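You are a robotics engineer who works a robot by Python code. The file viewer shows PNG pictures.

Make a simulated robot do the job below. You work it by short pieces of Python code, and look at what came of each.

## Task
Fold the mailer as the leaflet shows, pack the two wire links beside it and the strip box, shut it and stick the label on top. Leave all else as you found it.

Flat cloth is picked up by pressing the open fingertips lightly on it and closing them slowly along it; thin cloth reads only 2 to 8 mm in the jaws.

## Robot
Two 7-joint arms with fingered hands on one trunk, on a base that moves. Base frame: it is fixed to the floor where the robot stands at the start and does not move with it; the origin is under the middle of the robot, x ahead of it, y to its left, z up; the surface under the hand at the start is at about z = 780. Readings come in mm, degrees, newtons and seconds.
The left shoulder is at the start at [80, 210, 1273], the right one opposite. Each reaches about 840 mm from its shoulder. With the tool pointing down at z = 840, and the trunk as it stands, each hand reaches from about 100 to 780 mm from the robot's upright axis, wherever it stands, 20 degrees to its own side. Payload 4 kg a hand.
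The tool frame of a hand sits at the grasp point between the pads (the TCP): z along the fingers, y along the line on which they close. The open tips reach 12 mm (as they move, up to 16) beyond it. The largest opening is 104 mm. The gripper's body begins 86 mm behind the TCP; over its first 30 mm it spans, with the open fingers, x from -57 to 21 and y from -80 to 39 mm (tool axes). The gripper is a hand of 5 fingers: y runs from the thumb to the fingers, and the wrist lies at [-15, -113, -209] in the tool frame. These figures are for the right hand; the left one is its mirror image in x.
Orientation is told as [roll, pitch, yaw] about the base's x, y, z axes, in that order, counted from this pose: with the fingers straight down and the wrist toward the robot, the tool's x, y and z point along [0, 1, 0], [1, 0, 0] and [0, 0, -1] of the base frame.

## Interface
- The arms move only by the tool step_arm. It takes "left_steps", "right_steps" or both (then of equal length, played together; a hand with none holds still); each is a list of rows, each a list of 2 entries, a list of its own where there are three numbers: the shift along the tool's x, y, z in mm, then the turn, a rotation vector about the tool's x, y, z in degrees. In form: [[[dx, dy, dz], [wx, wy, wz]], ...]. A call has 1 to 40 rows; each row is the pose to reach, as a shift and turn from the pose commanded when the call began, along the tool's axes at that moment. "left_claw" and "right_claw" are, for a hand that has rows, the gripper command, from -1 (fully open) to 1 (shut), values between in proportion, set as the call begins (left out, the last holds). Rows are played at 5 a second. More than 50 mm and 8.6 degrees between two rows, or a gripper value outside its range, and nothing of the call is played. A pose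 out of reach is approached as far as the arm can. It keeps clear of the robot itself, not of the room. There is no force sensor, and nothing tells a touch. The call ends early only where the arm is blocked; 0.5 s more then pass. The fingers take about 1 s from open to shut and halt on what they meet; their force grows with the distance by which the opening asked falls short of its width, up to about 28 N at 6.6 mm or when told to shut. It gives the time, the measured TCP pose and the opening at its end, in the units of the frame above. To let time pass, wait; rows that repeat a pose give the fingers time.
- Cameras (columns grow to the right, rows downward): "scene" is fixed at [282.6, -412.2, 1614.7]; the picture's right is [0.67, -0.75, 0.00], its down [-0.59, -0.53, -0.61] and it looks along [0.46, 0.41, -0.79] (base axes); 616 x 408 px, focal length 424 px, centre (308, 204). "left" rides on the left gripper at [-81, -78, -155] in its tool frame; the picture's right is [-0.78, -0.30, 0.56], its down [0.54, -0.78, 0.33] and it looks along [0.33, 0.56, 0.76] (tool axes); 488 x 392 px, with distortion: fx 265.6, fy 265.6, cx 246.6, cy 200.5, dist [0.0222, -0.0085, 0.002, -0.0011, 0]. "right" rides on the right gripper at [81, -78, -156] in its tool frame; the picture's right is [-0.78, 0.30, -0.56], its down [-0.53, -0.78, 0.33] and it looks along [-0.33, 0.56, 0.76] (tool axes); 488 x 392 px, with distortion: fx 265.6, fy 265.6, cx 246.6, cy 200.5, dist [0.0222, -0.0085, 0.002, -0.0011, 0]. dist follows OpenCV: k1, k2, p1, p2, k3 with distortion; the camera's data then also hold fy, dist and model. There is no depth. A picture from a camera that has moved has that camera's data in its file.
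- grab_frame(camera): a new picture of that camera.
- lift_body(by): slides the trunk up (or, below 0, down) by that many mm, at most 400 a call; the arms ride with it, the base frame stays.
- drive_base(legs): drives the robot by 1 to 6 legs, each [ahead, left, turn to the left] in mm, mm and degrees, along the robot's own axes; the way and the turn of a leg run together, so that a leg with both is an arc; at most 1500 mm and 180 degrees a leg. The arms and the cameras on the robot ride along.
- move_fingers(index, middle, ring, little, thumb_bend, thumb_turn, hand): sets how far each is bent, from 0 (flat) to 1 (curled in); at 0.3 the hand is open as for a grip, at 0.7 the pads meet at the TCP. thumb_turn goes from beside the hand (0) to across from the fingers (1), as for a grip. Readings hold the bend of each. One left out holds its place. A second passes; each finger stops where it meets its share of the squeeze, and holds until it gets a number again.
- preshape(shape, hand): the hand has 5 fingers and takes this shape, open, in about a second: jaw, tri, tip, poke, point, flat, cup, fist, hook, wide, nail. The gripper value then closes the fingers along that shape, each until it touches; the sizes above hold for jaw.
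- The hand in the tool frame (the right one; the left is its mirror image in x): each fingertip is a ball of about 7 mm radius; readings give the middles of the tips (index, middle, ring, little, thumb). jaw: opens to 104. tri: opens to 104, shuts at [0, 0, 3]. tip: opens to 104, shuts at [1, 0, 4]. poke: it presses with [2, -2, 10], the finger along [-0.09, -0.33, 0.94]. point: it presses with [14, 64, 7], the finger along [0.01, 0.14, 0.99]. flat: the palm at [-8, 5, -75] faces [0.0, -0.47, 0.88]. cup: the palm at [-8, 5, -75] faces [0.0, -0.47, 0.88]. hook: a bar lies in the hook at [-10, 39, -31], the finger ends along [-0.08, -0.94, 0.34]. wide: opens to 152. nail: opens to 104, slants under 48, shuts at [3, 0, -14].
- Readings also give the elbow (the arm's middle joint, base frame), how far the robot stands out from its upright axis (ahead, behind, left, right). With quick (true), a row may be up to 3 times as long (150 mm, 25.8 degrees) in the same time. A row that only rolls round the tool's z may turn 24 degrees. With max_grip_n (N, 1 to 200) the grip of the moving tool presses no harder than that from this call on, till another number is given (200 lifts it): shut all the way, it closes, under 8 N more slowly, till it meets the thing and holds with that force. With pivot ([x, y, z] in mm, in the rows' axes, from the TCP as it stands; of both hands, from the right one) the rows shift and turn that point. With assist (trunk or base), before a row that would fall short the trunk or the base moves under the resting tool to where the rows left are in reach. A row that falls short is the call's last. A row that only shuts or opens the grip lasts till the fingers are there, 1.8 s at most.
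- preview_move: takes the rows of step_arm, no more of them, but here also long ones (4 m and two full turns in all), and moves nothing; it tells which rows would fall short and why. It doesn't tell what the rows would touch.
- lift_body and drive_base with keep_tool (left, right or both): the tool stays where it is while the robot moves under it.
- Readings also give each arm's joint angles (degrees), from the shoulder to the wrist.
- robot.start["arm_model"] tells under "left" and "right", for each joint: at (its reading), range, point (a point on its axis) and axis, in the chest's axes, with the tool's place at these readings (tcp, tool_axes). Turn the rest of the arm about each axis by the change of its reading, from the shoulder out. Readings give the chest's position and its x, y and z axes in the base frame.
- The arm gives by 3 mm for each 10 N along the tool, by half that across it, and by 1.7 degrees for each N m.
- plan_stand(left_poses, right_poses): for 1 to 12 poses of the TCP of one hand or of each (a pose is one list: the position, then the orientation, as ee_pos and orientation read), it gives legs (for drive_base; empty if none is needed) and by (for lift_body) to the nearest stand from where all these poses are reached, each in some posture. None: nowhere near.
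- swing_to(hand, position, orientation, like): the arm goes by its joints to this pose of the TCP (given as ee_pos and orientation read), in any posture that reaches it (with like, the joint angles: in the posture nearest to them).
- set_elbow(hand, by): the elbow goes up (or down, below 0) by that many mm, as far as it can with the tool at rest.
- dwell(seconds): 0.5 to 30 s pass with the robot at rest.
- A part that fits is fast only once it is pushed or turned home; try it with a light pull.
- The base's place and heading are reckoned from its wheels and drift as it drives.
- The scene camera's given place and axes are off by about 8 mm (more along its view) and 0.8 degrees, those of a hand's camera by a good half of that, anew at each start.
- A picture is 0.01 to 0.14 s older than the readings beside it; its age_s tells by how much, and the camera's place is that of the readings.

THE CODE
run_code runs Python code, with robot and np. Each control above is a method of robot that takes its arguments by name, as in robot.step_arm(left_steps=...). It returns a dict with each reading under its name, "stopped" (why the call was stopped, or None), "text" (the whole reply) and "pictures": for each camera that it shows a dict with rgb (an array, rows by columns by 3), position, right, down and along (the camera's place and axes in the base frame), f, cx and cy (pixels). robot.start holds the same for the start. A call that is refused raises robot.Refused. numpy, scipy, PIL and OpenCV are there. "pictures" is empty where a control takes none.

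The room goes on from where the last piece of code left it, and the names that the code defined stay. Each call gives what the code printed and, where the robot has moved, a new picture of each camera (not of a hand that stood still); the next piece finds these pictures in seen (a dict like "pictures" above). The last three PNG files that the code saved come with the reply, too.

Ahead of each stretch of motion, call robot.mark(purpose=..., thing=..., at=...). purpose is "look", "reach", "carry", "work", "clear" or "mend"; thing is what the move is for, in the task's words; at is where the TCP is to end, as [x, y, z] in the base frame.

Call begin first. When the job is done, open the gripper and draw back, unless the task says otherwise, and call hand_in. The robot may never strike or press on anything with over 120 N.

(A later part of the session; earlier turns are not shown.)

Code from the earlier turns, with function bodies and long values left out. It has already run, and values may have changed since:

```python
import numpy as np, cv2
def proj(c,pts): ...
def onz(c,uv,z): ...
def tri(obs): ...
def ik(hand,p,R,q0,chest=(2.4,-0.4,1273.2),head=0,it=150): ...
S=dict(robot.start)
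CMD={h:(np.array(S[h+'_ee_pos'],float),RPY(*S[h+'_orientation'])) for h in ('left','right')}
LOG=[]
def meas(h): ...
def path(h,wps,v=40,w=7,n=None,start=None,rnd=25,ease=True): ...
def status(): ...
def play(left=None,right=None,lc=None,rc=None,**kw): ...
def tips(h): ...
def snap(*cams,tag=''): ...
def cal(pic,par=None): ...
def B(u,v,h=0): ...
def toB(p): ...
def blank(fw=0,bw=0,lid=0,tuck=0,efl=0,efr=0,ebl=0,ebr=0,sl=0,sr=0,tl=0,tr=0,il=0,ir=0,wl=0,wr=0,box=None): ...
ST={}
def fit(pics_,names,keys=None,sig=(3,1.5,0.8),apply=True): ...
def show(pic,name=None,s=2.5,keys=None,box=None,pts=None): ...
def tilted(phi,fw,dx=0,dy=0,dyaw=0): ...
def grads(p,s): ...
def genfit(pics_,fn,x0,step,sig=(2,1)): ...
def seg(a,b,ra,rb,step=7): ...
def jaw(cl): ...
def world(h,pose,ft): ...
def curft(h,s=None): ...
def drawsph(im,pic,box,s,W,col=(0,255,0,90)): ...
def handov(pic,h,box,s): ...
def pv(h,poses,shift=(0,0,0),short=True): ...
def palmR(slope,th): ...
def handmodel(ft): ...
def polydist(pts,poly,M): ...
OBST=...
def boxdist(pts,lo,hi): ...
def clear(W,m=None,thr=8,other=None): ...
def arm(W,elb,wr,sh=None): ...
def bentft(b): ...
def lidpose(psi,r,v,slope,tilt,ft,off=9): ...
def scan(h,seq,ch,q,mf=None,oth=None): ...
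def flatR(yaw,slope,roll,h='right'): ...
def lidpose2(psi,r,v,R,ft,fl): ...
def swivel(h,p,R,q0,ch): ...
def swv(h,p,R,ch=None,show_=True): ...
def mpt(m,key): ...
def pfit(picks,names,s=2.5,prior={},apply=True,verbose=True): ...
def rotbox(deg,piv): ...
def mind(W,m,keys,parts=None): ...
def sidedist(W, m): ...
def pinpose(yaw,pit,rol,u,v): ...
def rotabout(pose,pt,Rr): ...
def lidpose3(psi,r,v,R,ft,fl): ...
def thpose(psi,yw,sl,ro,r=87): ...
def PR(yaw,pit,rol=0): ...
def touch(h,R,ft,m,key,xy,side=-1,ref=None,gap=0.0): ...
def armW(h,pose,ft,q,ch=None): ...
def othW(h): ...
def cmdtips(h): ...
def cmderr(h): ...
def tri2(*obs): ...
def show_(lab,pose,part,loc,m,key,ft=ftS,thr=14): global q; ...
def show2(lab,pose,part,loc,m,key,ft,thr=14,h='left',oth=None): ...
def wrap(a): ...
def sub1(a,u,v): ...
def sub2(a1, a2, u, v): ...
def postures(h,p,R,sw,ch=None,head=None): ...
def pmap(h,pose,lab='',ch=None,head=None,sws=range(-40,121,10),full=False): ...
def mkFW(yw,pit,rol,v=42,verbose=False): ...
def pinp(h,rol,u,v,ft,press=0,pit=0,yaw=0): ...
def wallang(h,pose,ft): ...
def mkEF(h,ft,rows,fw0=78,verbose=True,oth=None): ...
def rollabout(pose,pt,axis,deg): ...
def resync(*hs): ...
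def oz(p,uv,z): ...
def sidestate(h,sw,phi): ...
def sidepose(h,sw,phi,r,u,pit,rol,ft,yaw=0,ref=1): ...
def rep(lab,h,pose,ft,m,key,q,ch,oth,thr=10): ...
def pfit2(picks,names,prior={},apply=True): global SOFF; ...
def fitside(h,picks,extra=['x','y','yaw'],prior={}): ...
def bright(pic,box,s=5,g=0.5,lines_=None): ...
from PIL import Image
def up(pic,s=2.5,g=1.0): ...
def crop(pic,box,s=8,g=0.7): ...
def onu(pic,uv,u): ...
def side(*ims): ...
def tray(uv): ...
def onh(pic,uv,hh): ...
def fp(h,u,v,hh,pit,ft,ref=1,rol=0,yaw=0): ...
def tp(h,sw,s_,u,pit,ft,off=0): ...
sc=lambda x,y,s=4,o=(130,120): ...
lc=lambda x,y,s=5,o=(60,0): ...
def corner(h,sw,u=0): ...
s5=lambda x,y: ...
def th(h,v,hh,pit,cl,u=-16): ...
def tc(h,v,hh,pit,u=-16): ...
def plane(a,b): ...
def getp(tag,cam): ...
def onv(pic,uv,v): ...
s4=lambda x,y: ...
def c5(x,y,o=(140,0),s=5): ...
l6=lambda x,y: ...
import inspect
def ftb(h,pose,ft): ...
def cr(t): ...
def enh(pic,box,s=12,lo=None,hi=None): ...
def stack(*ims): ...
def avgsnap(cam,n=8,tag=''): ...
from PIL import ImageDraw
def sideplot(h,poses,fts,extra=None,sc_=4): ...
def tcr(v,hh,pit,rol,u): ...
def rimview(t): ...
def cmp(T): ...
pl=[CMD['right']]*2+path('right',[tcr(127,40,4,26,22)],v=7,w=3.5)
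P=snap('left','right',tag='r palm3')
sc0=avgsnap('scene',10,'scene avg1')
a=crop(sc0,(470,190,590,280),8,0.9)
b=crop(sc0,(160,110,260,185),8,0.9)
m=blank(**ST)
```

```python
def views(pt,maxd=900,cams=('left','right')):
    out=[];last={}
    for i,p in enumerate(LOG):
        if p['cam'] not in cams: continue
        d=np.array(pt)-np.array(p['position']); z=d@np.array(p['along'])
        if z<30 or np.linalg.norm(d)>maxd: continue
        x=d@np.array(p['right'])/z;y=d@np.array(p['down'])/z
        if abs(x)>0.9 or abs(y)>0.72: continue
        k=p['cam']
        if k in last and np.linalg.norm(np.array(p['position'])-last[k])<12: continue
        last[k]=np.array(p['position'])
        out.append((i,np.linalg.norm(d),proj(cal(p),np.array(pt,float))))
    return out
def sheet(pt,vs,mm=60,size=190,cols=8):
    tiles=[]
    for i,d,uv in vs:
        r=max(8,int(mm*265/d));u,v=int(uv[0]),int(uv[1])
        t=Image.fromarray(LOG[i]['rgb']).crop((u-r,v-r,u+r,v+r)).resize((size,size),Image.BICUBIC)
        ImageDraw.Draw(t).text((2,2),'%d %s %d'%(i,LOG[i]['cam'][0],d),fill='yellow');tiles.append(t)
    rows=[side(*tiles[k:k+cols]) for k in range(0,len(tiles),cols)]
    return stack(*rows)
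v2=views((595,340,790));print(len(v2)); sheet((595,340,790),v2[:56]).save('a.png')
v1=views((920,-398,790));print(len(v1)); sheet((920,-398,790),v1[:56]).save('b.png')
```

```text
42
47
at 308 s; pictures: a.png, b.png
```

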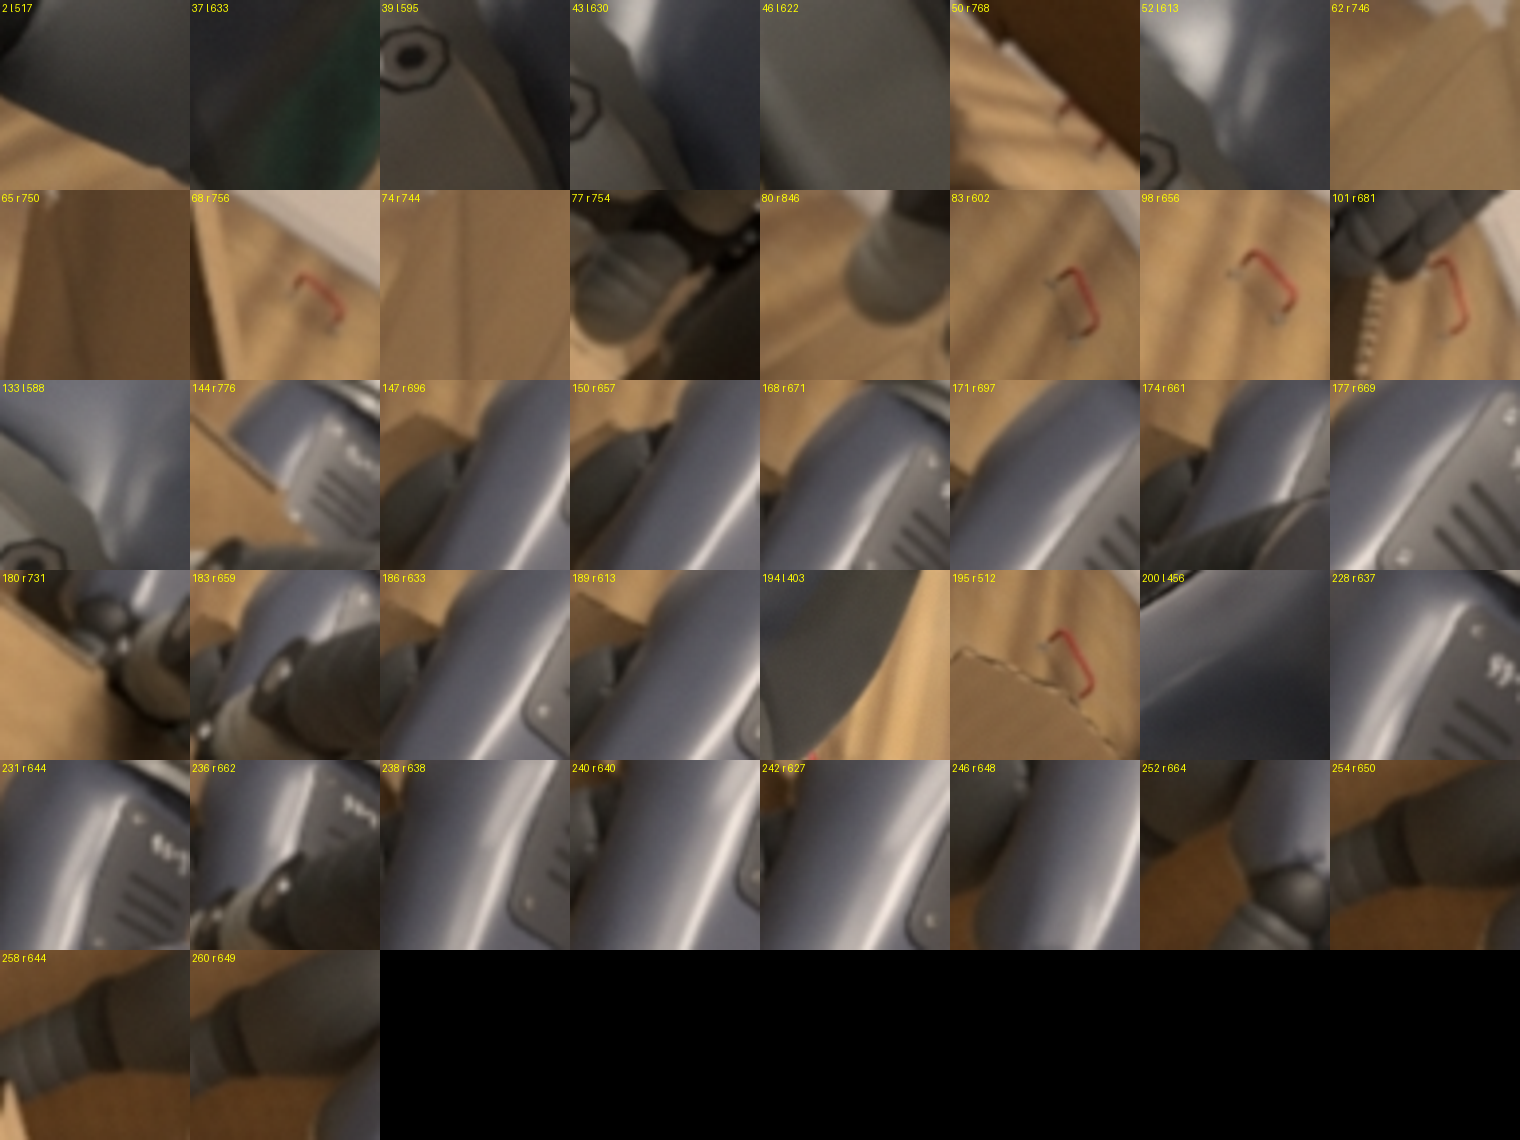

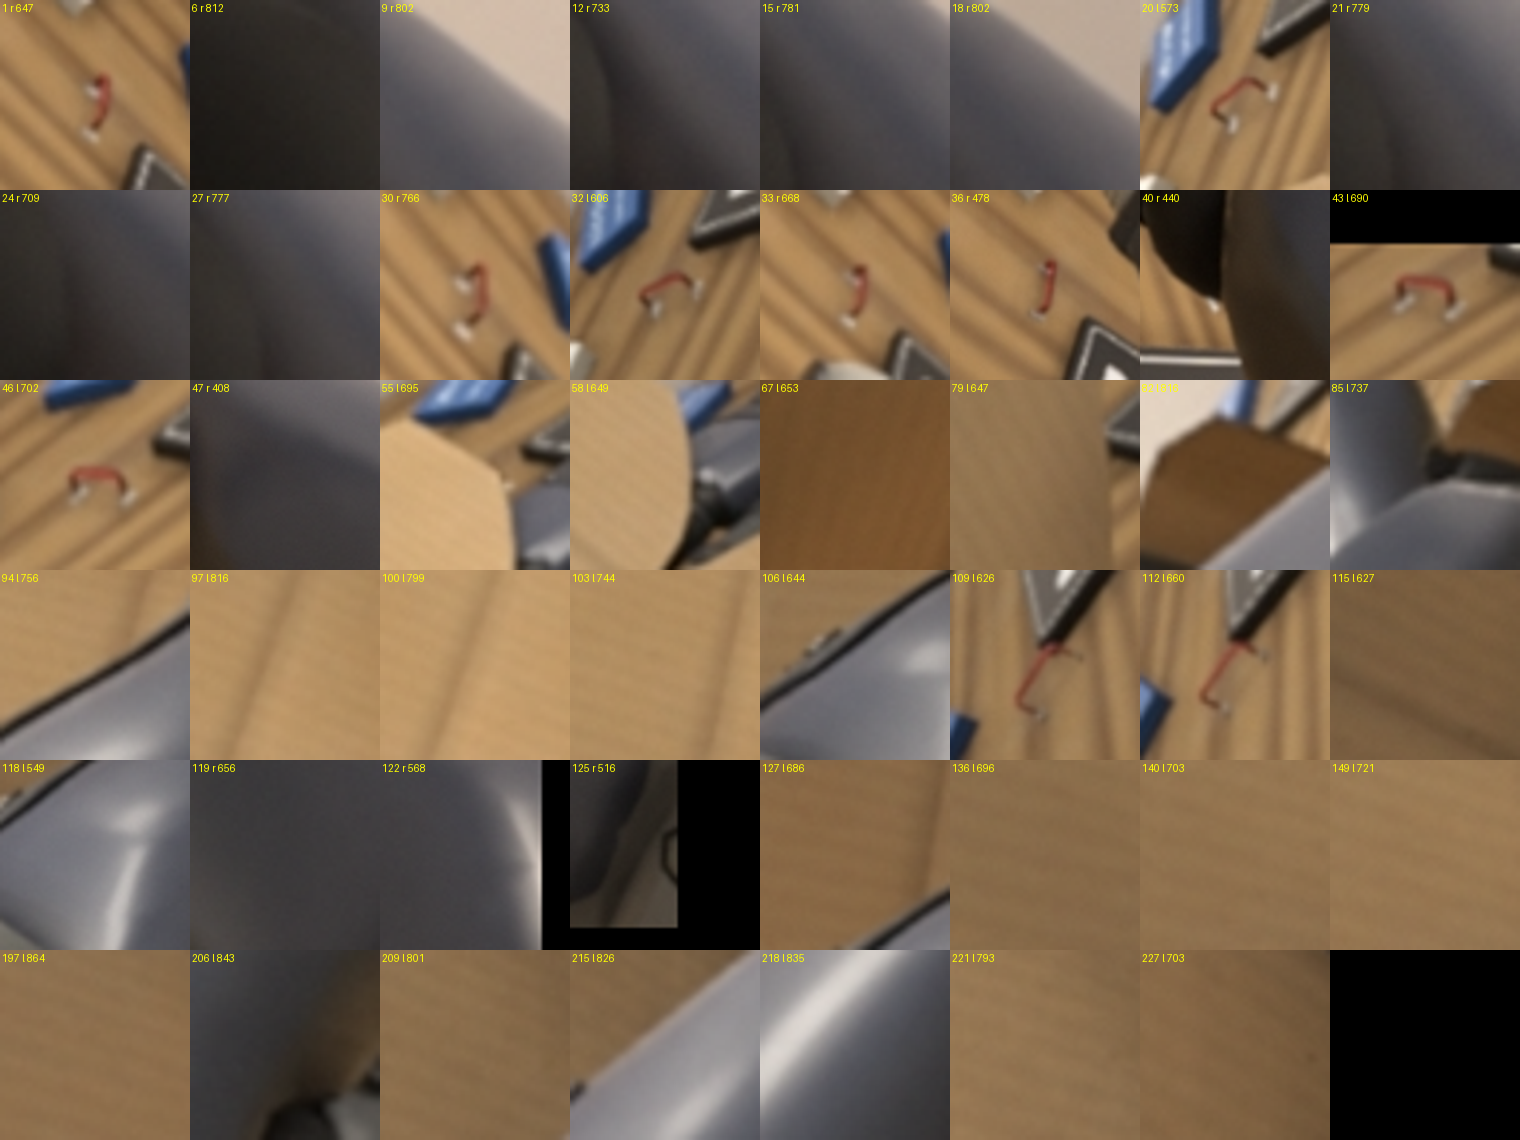

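```python
def redpts(pic,pt,mm=45):
    c=cal(pic);uv=proj(c,np.array(pt,float));d=np.linalg.norm(np.array(pt)-c['position']);r=int(mm*c['f']/d*1.3)+2
    u0,v0=max(0,int(uv[0])-r),max(0,int(uv[1])-r);a=pic['rgb'][v0:int(uv[1])+r,u0:int(uv[0])+r].astype(float)
    red=(a[...,0]-a[...,1])/(a[...,0]+a[...,1]+20)-0.6*(a[...,1]-a[...,2])/(a[...,2]+a[...,1]+20)
    red-=np.median(red);w=np.clip(red-0.4*red.max(),0,None)
    vv,uu=np.nonzero(w);return np.c_[uu+u0,vv+v0].astype(float),w[vv,uu]
def linkfit(pics,pt):
    obs=[];ends=[]
    for p in pics:
        q,w=redpts(p,pt);m=(q*w[:,None]).sum(0)/w.sum();obs.append((cal(p),m))
        C=np.cov((q-m).T,aweights=w);e,V=np.linalg.eigh(C);ends.append((m-V[:,1]*np.sqrt(3*e[1]),m+V[:,1]*np.sqrt(3*e[1])))
    X,res=tri(obs);print(np.round(X,1),[r.tolist() for r in res])
    for (c,m),(a,b) in zip(obs,ends):
        A,Bq=onz(c,a,X[2]),onz(c,b,X[2]);d=Bq-A
        print('  ',c['cam'],np.round((A+Bq)/2,1),'len %.0f dir %.0f'%(np.linalg.norm(d),(np.degrees(np.arctan2(d[1],d[0]))+90)%180-90))
    return X
L1=linkfit([sc0]+[LOG[i] for i in (1,20,30,32,33,36,43,46,112)],(920,-398,795))
L2=linkfit([sc0]+[LOG[i] for i in (68,83,98,101,195)],(600,335,795))
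c=cal(sc0)
cs=[(470+498/8,190+352/8),(470+800/8,190+392/8),(470+832/8,190+548/8),(470+520/8,190+510/8)]
for z in (793,797):
    q=np.array([onz(c,(u-.5,v-.5),z) for u,v in cs]);print(z,np.round(q).tolist(),np.round(q.mean(0)),np.round(np.linalg.norm(q-np.roll(q,1,0),axis=1)),[round(np.degrees(np.arctan2(*(q[i]-q[j])[1::-1]))) for i,j in ((1,0),(2,3),(0,3),(1,2))])
v=views((1045,-480,790));sheet((1045,-480,790),[x for x in v if x[0] in (1,20,30,32,33,36,40,43,46,47,109,112)],mm=80,size=380,cols=4).save('a.png')
```

```text
[ 916.1 -397.7  795.2] [[-1.3, 0.4], [-0.4, 0.8], [-0.8, 0.3], [0.8, -0.6], [-0.2, -0.2], [0.3, -0.1], [-0.4, 2.4], [0.3, -0.8], [0.1, -1.0], [-0.6, 2.0]]
   scene [ 919.1 -399.4  795.2] len 38 dir 13
   right [ 919.8 -397.8  795.2] len 29 dir 18
   left [ 913.6 -397.3  795.2] len 41 dir 4
   right [ 911.3 -396.   795.2] len 35 dir 15
   left [ 915.6 -397.1  795.2] len 33 dir 12
   right [ 915.  -397.   795.2] len 31 dir 15
   right [ 921.7 -396.5  795.2] len 36 dir 14
   left [ 914.5 -396.   795.2] len 38 dir 12
   left [ 913.3 -395.3  795.2] len 29 dir 15
   left [ 914.  -402.1  795.2] len 33 dir -1
[615.3 375.2 792.2] [[-1.3, 0.5], [-0.1, -0.7], [0.2, -0.1], [0.4, 0.2], [-0.5, 1.7], [0.6, 0.4]]
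   scene [618.6 373.9 792.2] len 31 dir -45
   right [615.4 368.1 792.2] len 47 dir -60
   right [614.7 373.8 792.2] len 32 dir -45
   right [614.1 375.2 792.2] len 36 dir -49
   right [616.7 386.  792.2] len 37 dir -38
   right [613.7 374.3 792.2] len 35 dir -43
793 [[1042.0, -435.0, 793.0], [1087.0, -507.0, 793.0], [1040.0, -534.0, 793.0], [994.0, -463.0, 793.0]] [1041. -485.  793.] [56. 85. 54. 85.] [-58, -57, 30, 30]
797 [[1039.0, -435.0, 797.0], [1083.0, -507.0, 797.0], [1037.0, -533.0, 797.0], [991.0, -463.0, 797.0]] [1037. -485.  797.] [55. 84. 54. 84.] [-58, -57, 30, 30]
at 308 s; pictures: a.png
```

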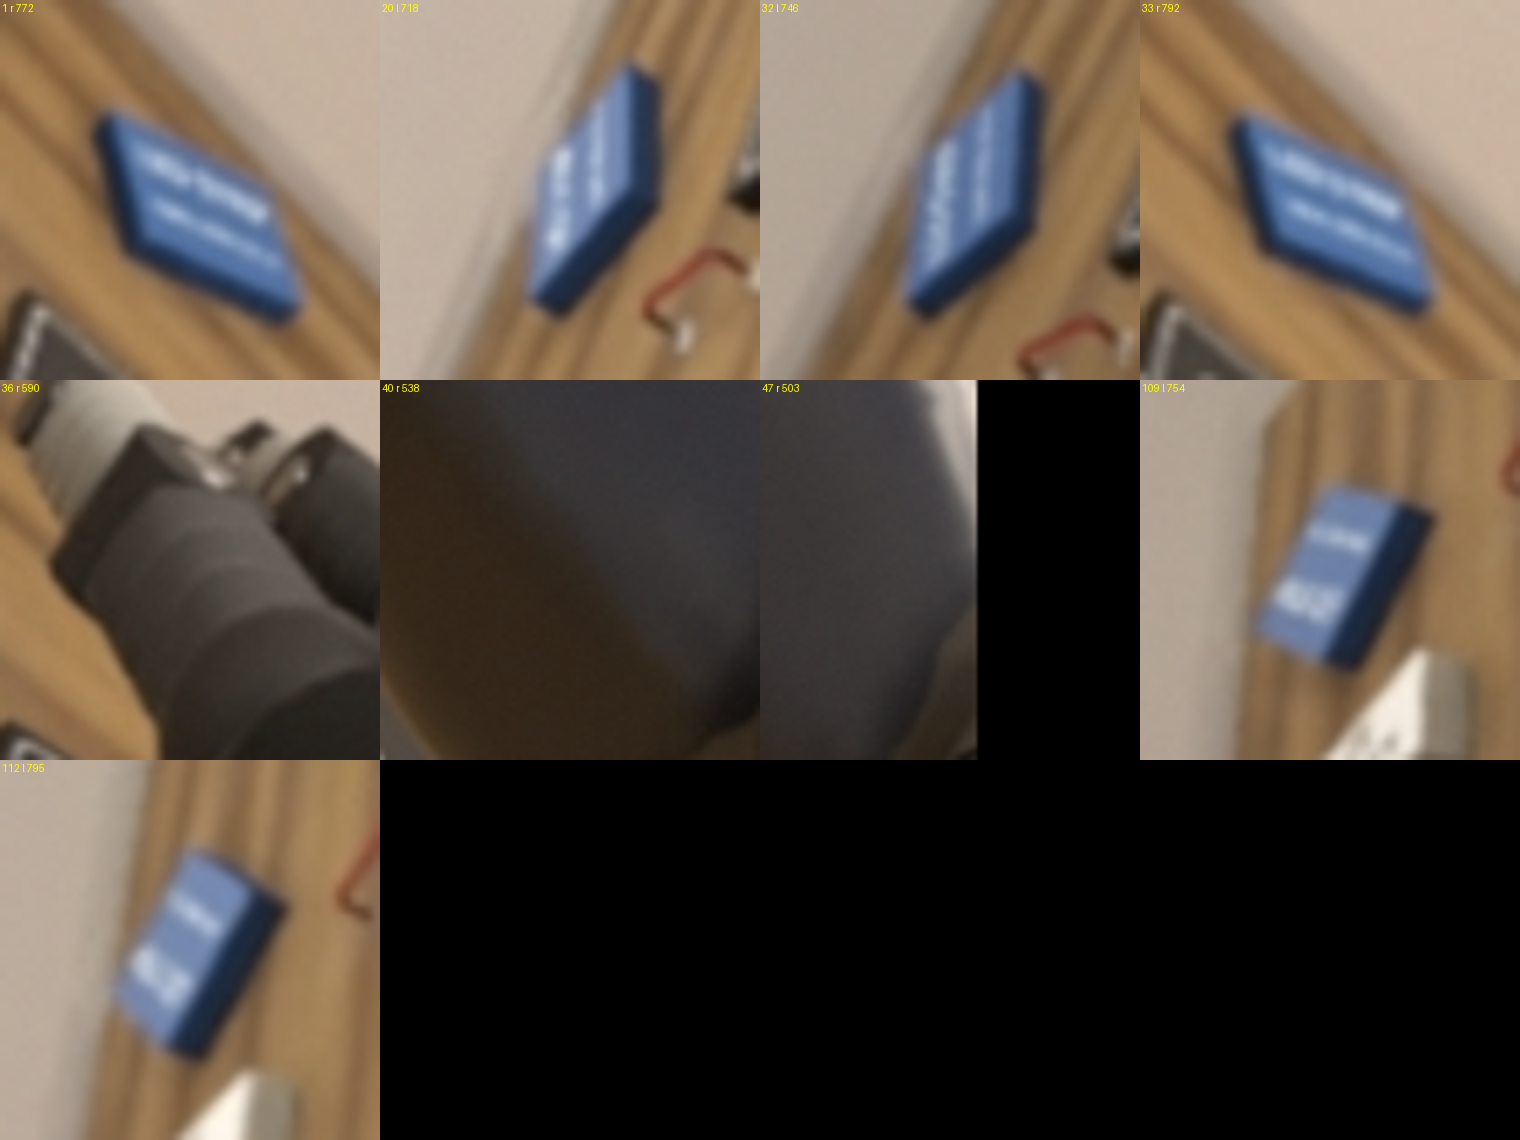

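```python
v=views((680,310,840));print(len(v)); sheet((680,310,840),v[:63],mm=130,size=220,cols=7).save('a.png')
```

```text
42
at 308 s; pictures: a.png
```

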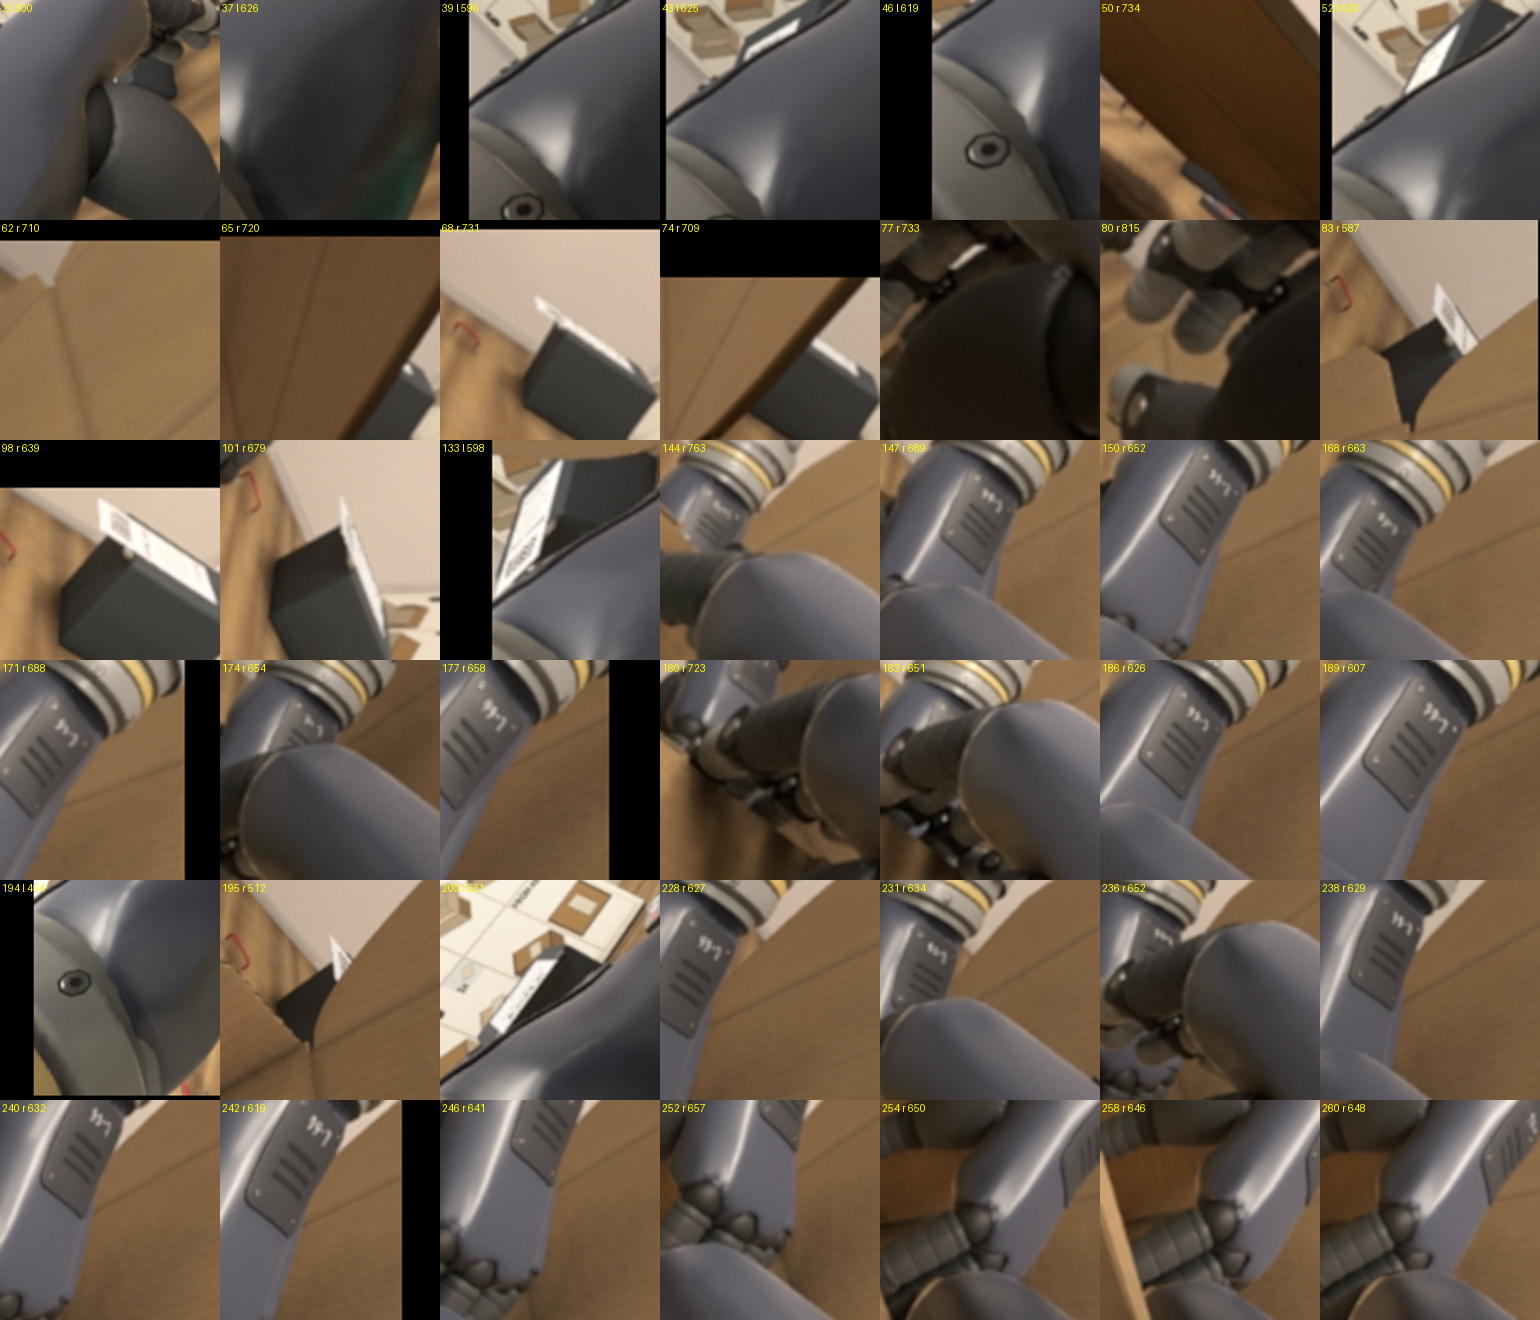

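```python
CB={}
def cbox(i,pt,r):
    uv=proj(cal(LOG[i]),np.array(pt,float));u,v=int(uv[0]),int(uv[1]);CB[i]=(u-r,v-r,u+r,v+r);return CB[i]
ims=[]
for i in (68,83,98,101,133,43):
    bx=cbox(i,(710,310,850),50); im=crop(LOG[i],bx,5,0.6); ImageDraw.Draw(im).text((2,2),str(i),fill='yellow'); ims.append(im)
stack(side(*ims[:3]),side(*ims[3:])).save('a.png')
scs=[i for i,p in enumerate(LOG) if p['cam']=='scene']
print(scs[:12])
ims=[crop(LOG[i],(175,105,265,175),8,0.8) for i in (scs[0],scs[1])]
side(*ims).save('b.png')
```

```text
[0, 4, 7, 10, 13, 16, 19, 22, 25, 28, 31, 34]
at 308 s; pictures: a.png, b.png
```

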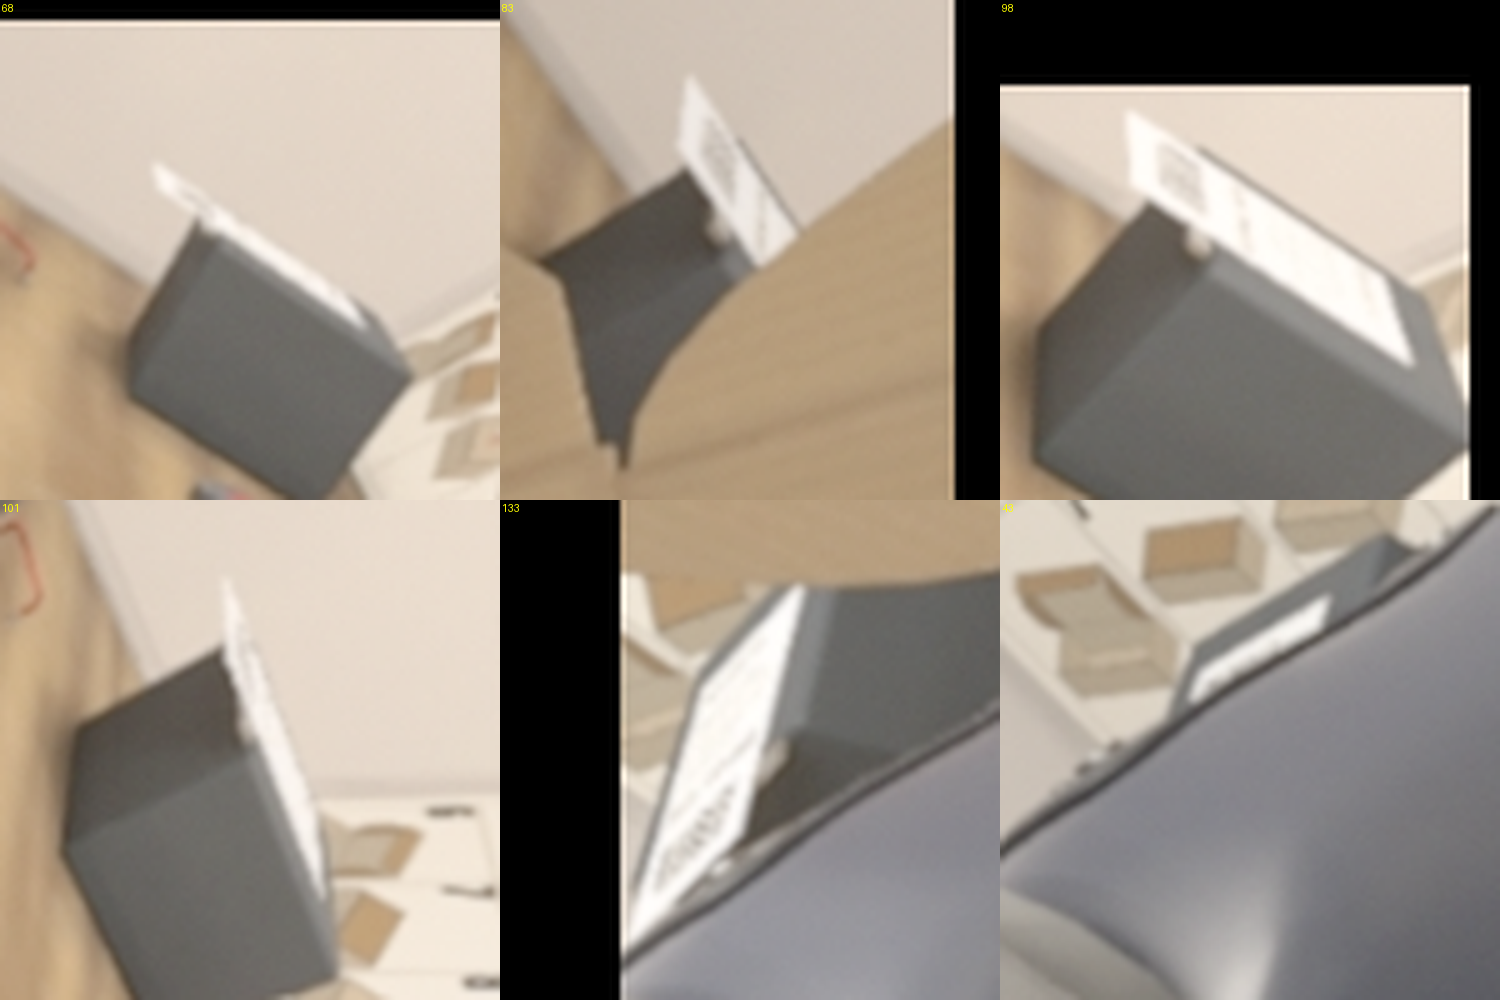

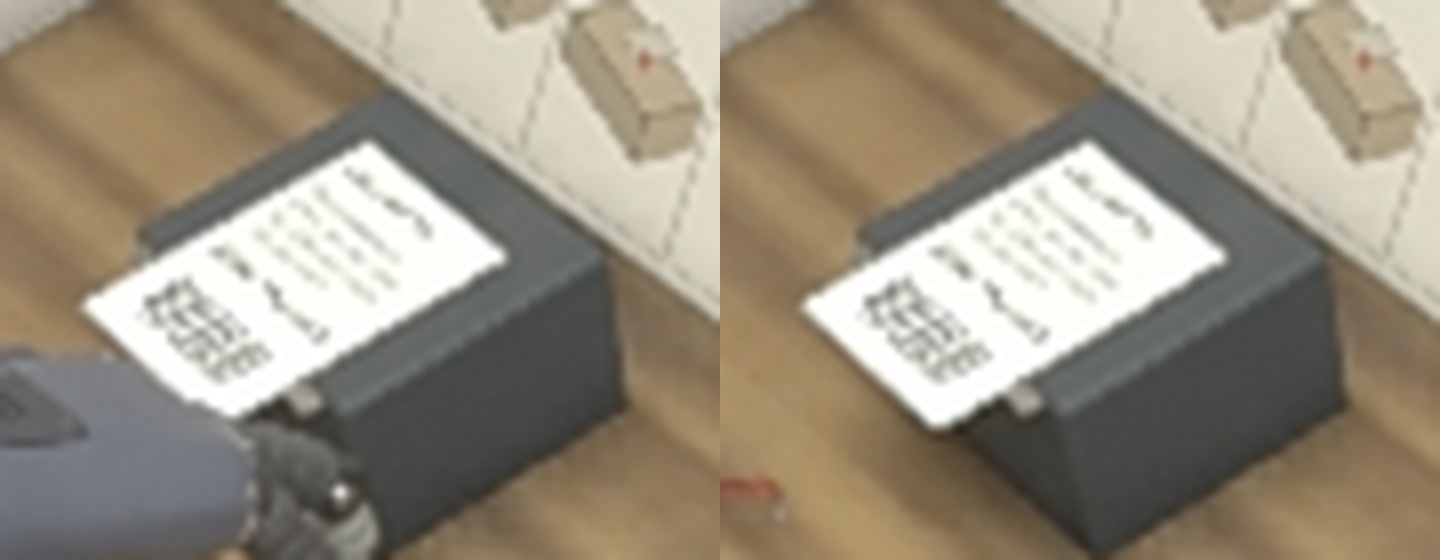

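```python
def pk(i,x,y,k=5): return (cal(LOG[i]),(CB[i][0]+(x%500)/k-.5,CB[i][1]+(y%500)/k-.5))
def ps_(x,y): return (cal(LOG[4]),(175+(x-720)/8-.5,105+y/8-.5))
feat={
 'label FL':[ps_(800,305),pk(83,690,74),pk(98,1127,110),pk(101,224,574),pk(68,152,160)],
 'label FR':[ps_(935,432),pk(83,680,147),pk(98,1131,185),pk(133,742,838)],
 'label BR':[ps_(1228,257),pk(98,1414,368),pk(43,1332,595),pk(133,803,583)],
 'label BL':[ps_(1088,140),pk(43,1197,675),pk(133,700,688)],
 'stand top FR':[ps_(1062,415),pk(98,1213,275),pk(101,250,752),pk(133,803,728),pk(68,215,243)],
 'stand top BR':[ps_(1328,258),pk(98,1468,447),pk(101,338,975),pk(68,415,378)],
 'stand top FL':[ps_(860,222),pk(98,1200,145),pk(83,741,137)],
 'stand bot FR':[ps_(1100,558),pk(98,1033,460),pk(101,63,850),pk(68,130,395)],
 'stand bot FL':[pk(98,1038,333),pk(101,77,733),pk(83,538,262),pk(68,128,352)],
}
FT={}
for k,o in feat.items():
    X,res=tri(o);FT[k]=X;print(k,np.round(X,1),[r.tolist() for r in res])
for z in (862,866,870):
    q=np.array([onz(*feat[k][0],z) for k in ('label FL','label FR','label BR','label BL')]);print(z,np.round(q[:,:2]).tolist(),np.round(np.linalg.norm(q-np.roll(q,1,0),axis=1)))
```

```text
label FL [657.9 360.2 855. ] [[-0.5, 0.7], [-0.2, -1.3], [1.0, 0.2], [-0.7, 0.1], [1.2, 0.3]]
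label FR [651.8 283.7 855.1] [[-0.3, -0.0], [-0.3, -1.2], [1.3, 0.4], [1.0, -0.2]]
label BR [765.5 274.6 856.6] [[-1.0, 0.0], [2.0, -0.2], [0.3, 0.6], [1.0, -0.6]]
label BL [772.3 351.1 858.7] [[-0.9, -0.1], [0.9, -1.0], [0.1, 0.1]]
stand top FR [682.3 261.4 852.6] [[-0.9, 0.6], [0.3, -0.8], [-0.6, 0.9], [0.8, 0.1], [1.4, -0.4]]
stand top BR [788.9 253.1 851.6] [[-1.2, 0.4], [2.0, -0.1], [-0.8, 0.8], [0.4, -0.2]]
stand top FL [696.6 380.5 853.1] [[-0.9, 0.5], [1.5, 1.0], [0.1, -0.5]]
stand bot FR [684.  262.8 782.3] [[-1.0, 0.8], [1.2, -0.0], [-0.5, 0.3], [0.8, -0.0]]
stand bot FL [695.7 379.1 779. ] [[0.9, 0.8], [-1.4, -0.1], [-1.1, 0.4], [0.9, -1.7]]
862 [[657.0, 354.0], [649.0, 277.0], [764.0, 268.0], [772.0, 346.0]] [115.  78. 115.  79.]
866 [[655.0, 350.0], [647.0, 273.0], [761.0, 264.0], [769.0, 342.0]] [115.  77. 115.  78.]
870 [[653.0, 346.0], [645.0, 269.0], [759.0, 260.0], [766.0, 338.0]] [114.  77. 114.  78.]
at 308 s; pictures: none, as the robot has not moved
```

```python
def baseof(p):
    s=p['S']; return np.array(s.get('robot x, y, heading',[0,0,0])),np.array(s.get('chest position',[2,0,1273]))
out=[]
for i,p in enumerate(LOG):
    if p['cam']=='scene' or 'S' not in p: continue
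    b,ch=baseof(p)
    for z in (400,600,800,950):
        pt=np.array([b[0]+60,b[1],z]);d=pt-p['position'];Z=d@p['along']
        if Z>50 and abs(d@p['right']/Z)<0.9 and abs(d@p['down']/Z)<0.72: out.append((i,z))
print(out)
idx=sorted(set(i for i,z in out if z>=600)) or sorted(set(i for i,z in out))
print(idx)
sel=idx[::max(1,len(idx)//6)][:6]
ims=[]
for i in sel:
    im=up(LOG[i],1.0,0.8); ImageDraw.Draw(im).text((2,2),str(i),fill='red'); ims.append(im)
if ims: stack(side(*ims[:3]),side(*(ims[3:] or ims[:1]))).save('a.png')
up(LOG[0],2.5).save('b.png')
```

```text
[(65, 400), (68, 400), (68, 600), (71, 400), (71, 600), (77, 600), (77, 800), (77, 950), (80, 600), (80, 800), (80, 950), (83, 400), (83, 600), (86, 400), (86, 600), (88, 400), (88, 600), (88, 800), (89, 400), (89, 600), (91, 400), (91, 600), (91, 800), (92, 400), (92, 600), (94, 400), (94, 600), (94, 800), (95, 400), (95, 600), (97, 400), (97, 600), (97, 800), (98, 400), (98, 600), (98, 800), (100, 400), (100, 600), (100, 800), (101, 400), (101, 600), (103, 400), (104, 400), (104, 600), (107, 400), (107, 600), (110, 400), (110, 600), (113, 400), (113, 600), (116, 400), (116, 600), (119, 400), (119, 600), (122, 400), (125, 400), (128, 400), (128, 600), (131, 400), (131, 600), (134, 400), (134, 600), (137, 400), (137, 600), (138, 400), (138, 600), (141, 400), (141, 600), (141, 800), (144, 400), (144, 600), (144, 800), (147, 400), (147, 600), (150, 400), (150, 600), (153, 400), (153, 600), (156, 400), (156, 600), (159, 400), (159, 600), (162, 400), (162, 600), (165, 400), (165, 600), (168, 400), (168, 600), (171, 400), (171, 600), (177, 400), (177, 600), (180, 800), (186, 400), (186, 600), (189, 400), (189, 600), (192, 400), (192, 600), (194, 400), (194, 600), (197, 400), (197, 600), (200, 400), (200, 600), (221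, 400), (224, 400), (228, 400), (228, 600), (238, 400), (238, 600), (240, 400), (240, 600), (242, 400), (242, 600), (244, 400), (244, 600), (246, 400), (246, 600), (248, 400), (248, 600), (250, 400), (250, 600), (252, 600)]
[68, 71, 77, 80, 83, 86, 88, 89, 91, 92, 94, 95, 97, 98, 100, 101, 104, 107, 110, 113, 116, 119, 128, 131, 134, 137, 138, 141, 144, 147, 150, 153, 156, 159, 162, 165, 168, 171, 177, 180, 186, 189, 192, 194, 197, 200, 228, 238, 240, 242, 244, 246, 248, 250, 252]
at 308 s; pictures: a.png, b.png
```

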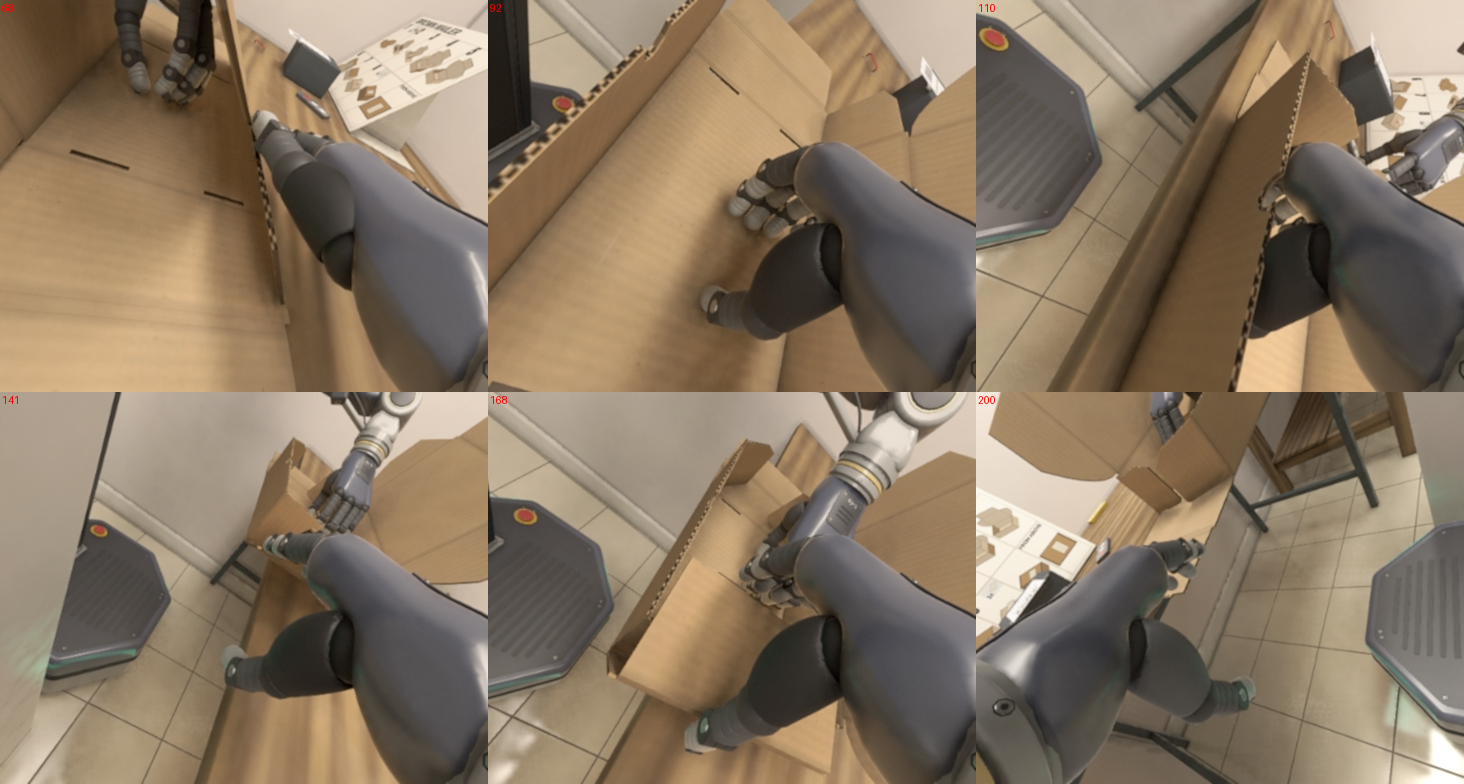

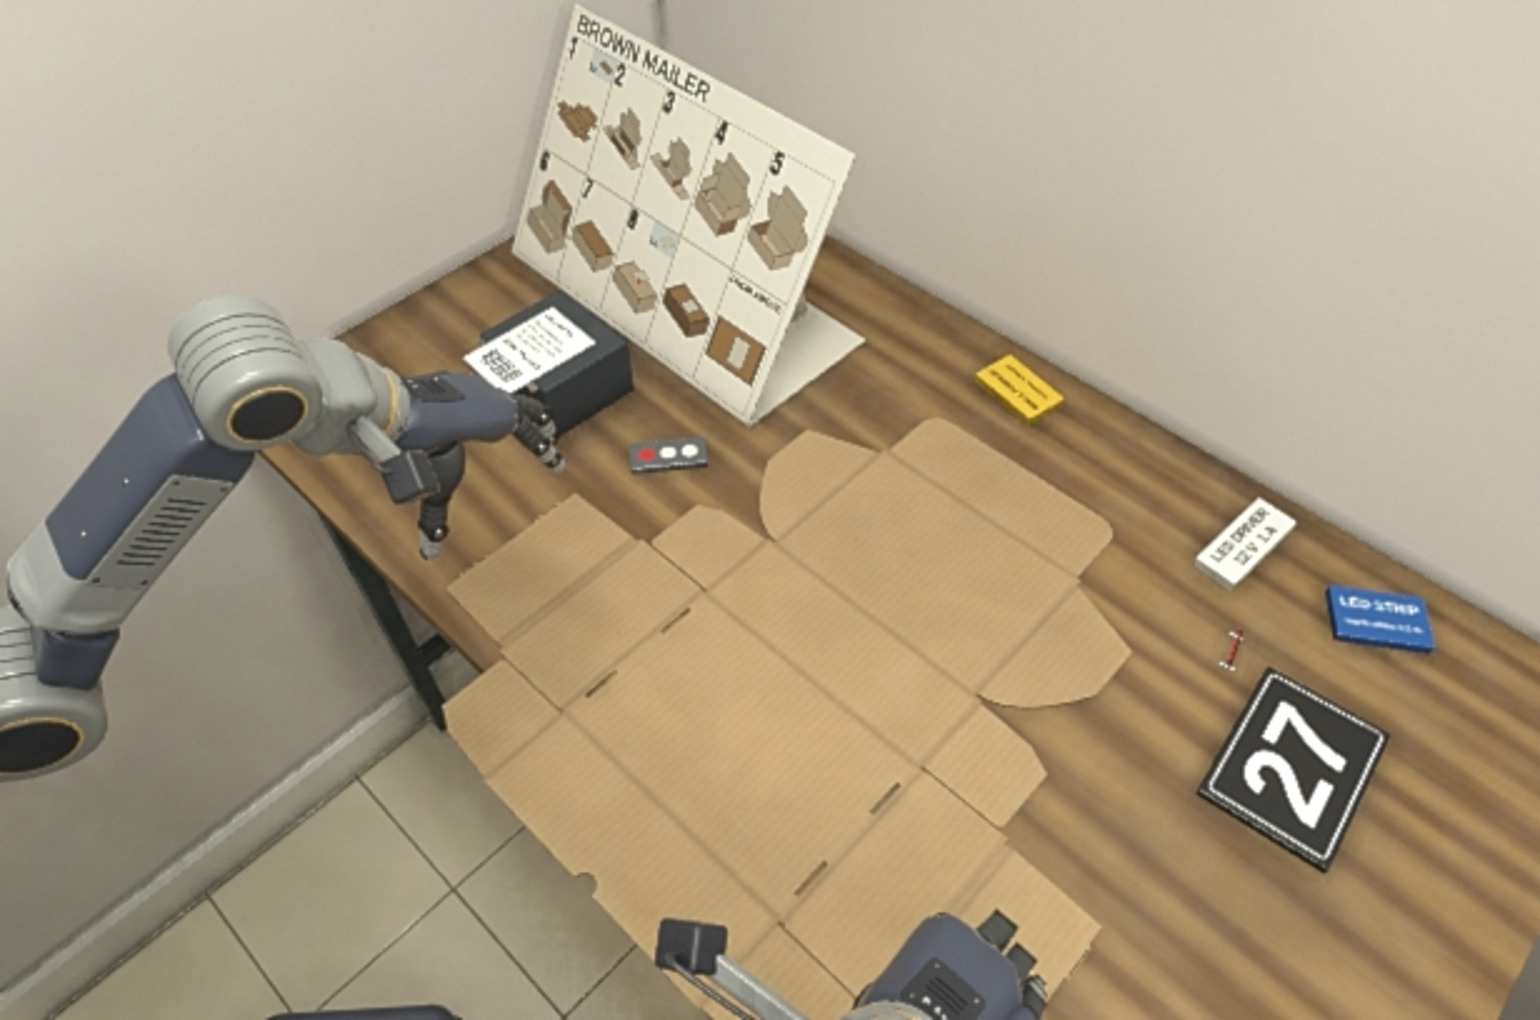

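```python
FT['L1']=L1;FT['L2']=L2
OBST['stand']=((683,252,780),(803,382,856)); OBST['label']=((650,272,850),(775,362,860)); OBST['link2']=((598,356,780),(636,394,799))
OBST['link1']=((896,-410,780),(940,-386,799))
m=blank(**ST)
for h in ('left','right'):
    W=world(h,meas(h),curft(h))
    print(h,np.round([toB(t) for t in tips(h)]).tolist())
    for k,v in W.items():
        for key in ('bw','lid'):
            d=polydist(v[:,:3],m[key],m['_'+key])-v[:,3]-1.5;i=d.argmin()
            if d[i]<60: print('  ',k,key,round(d[i],1),np.round(toB(v[i,:3])))
c=cal(sc0);print([np.round(onz(c,np.array(p)/2.5,795)) for p in ((630,447),(705,437),(707,460),(632,470))])
P=snap(tag='both walls')
side(show(P['left'],s=1.6),show(P['right'],s=1.6)).save('a.png')
show(P['scene'],'b.png',4,box=(140,120,380,380))
```

```text
left [[22.0, -0.0, 8.0], [38.0, 5.0, 9.0], [53.0, 9.0, 12.0], [69.0, 13.0, 24.0], [7.0, 65.0, 8.0]]
   index bw 53.3 [ 25. -14.  43.]
   middle bw 33.3 [ 45. -17.  42.]
   middle lid 47.5 [36.  9. 72.]
   ring bw 19.1 [60. -7. 46.]
   ring lid 31.4 [52. 17. 74.]
   little bw 8.3 [71. 11. 55.]
   little lid 16.8 [66. 31. 78.]
   palm bw 11.9 [62. 25. 87.]
   palm lid 12.1 [62. 25. 87.]
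   wrist lid 49.7 [ 11.  90. 145.]
right [[16.0, -107.0, 36.0], [32.0, -108.0, 43.0], [45.0, -107.0, 54.0], [52.0, -106.0, 73.0], [23.0, -145.0, 37.0]]
   middle bw 48.4 [  32. -108.   43.]
   ring bw 35.5 [  45. -107.   54.]
   ring lid 47.9 [ 40. -98.  65.]
   little bw 30.5 [  52. -106.   73.]
   little lid 34.6 [  52. -106.   73.]
   thumb bw 57.8 [  23. -145.   37.]
   palm lid 53.9 [  23. -109.  127.]
[array([723., 182., 795.]), array([785., 133., 795.]), array([763., 109., 795.]), array([702., 157., 795.])]
at 308 s; pictures: a.png, b.png
```

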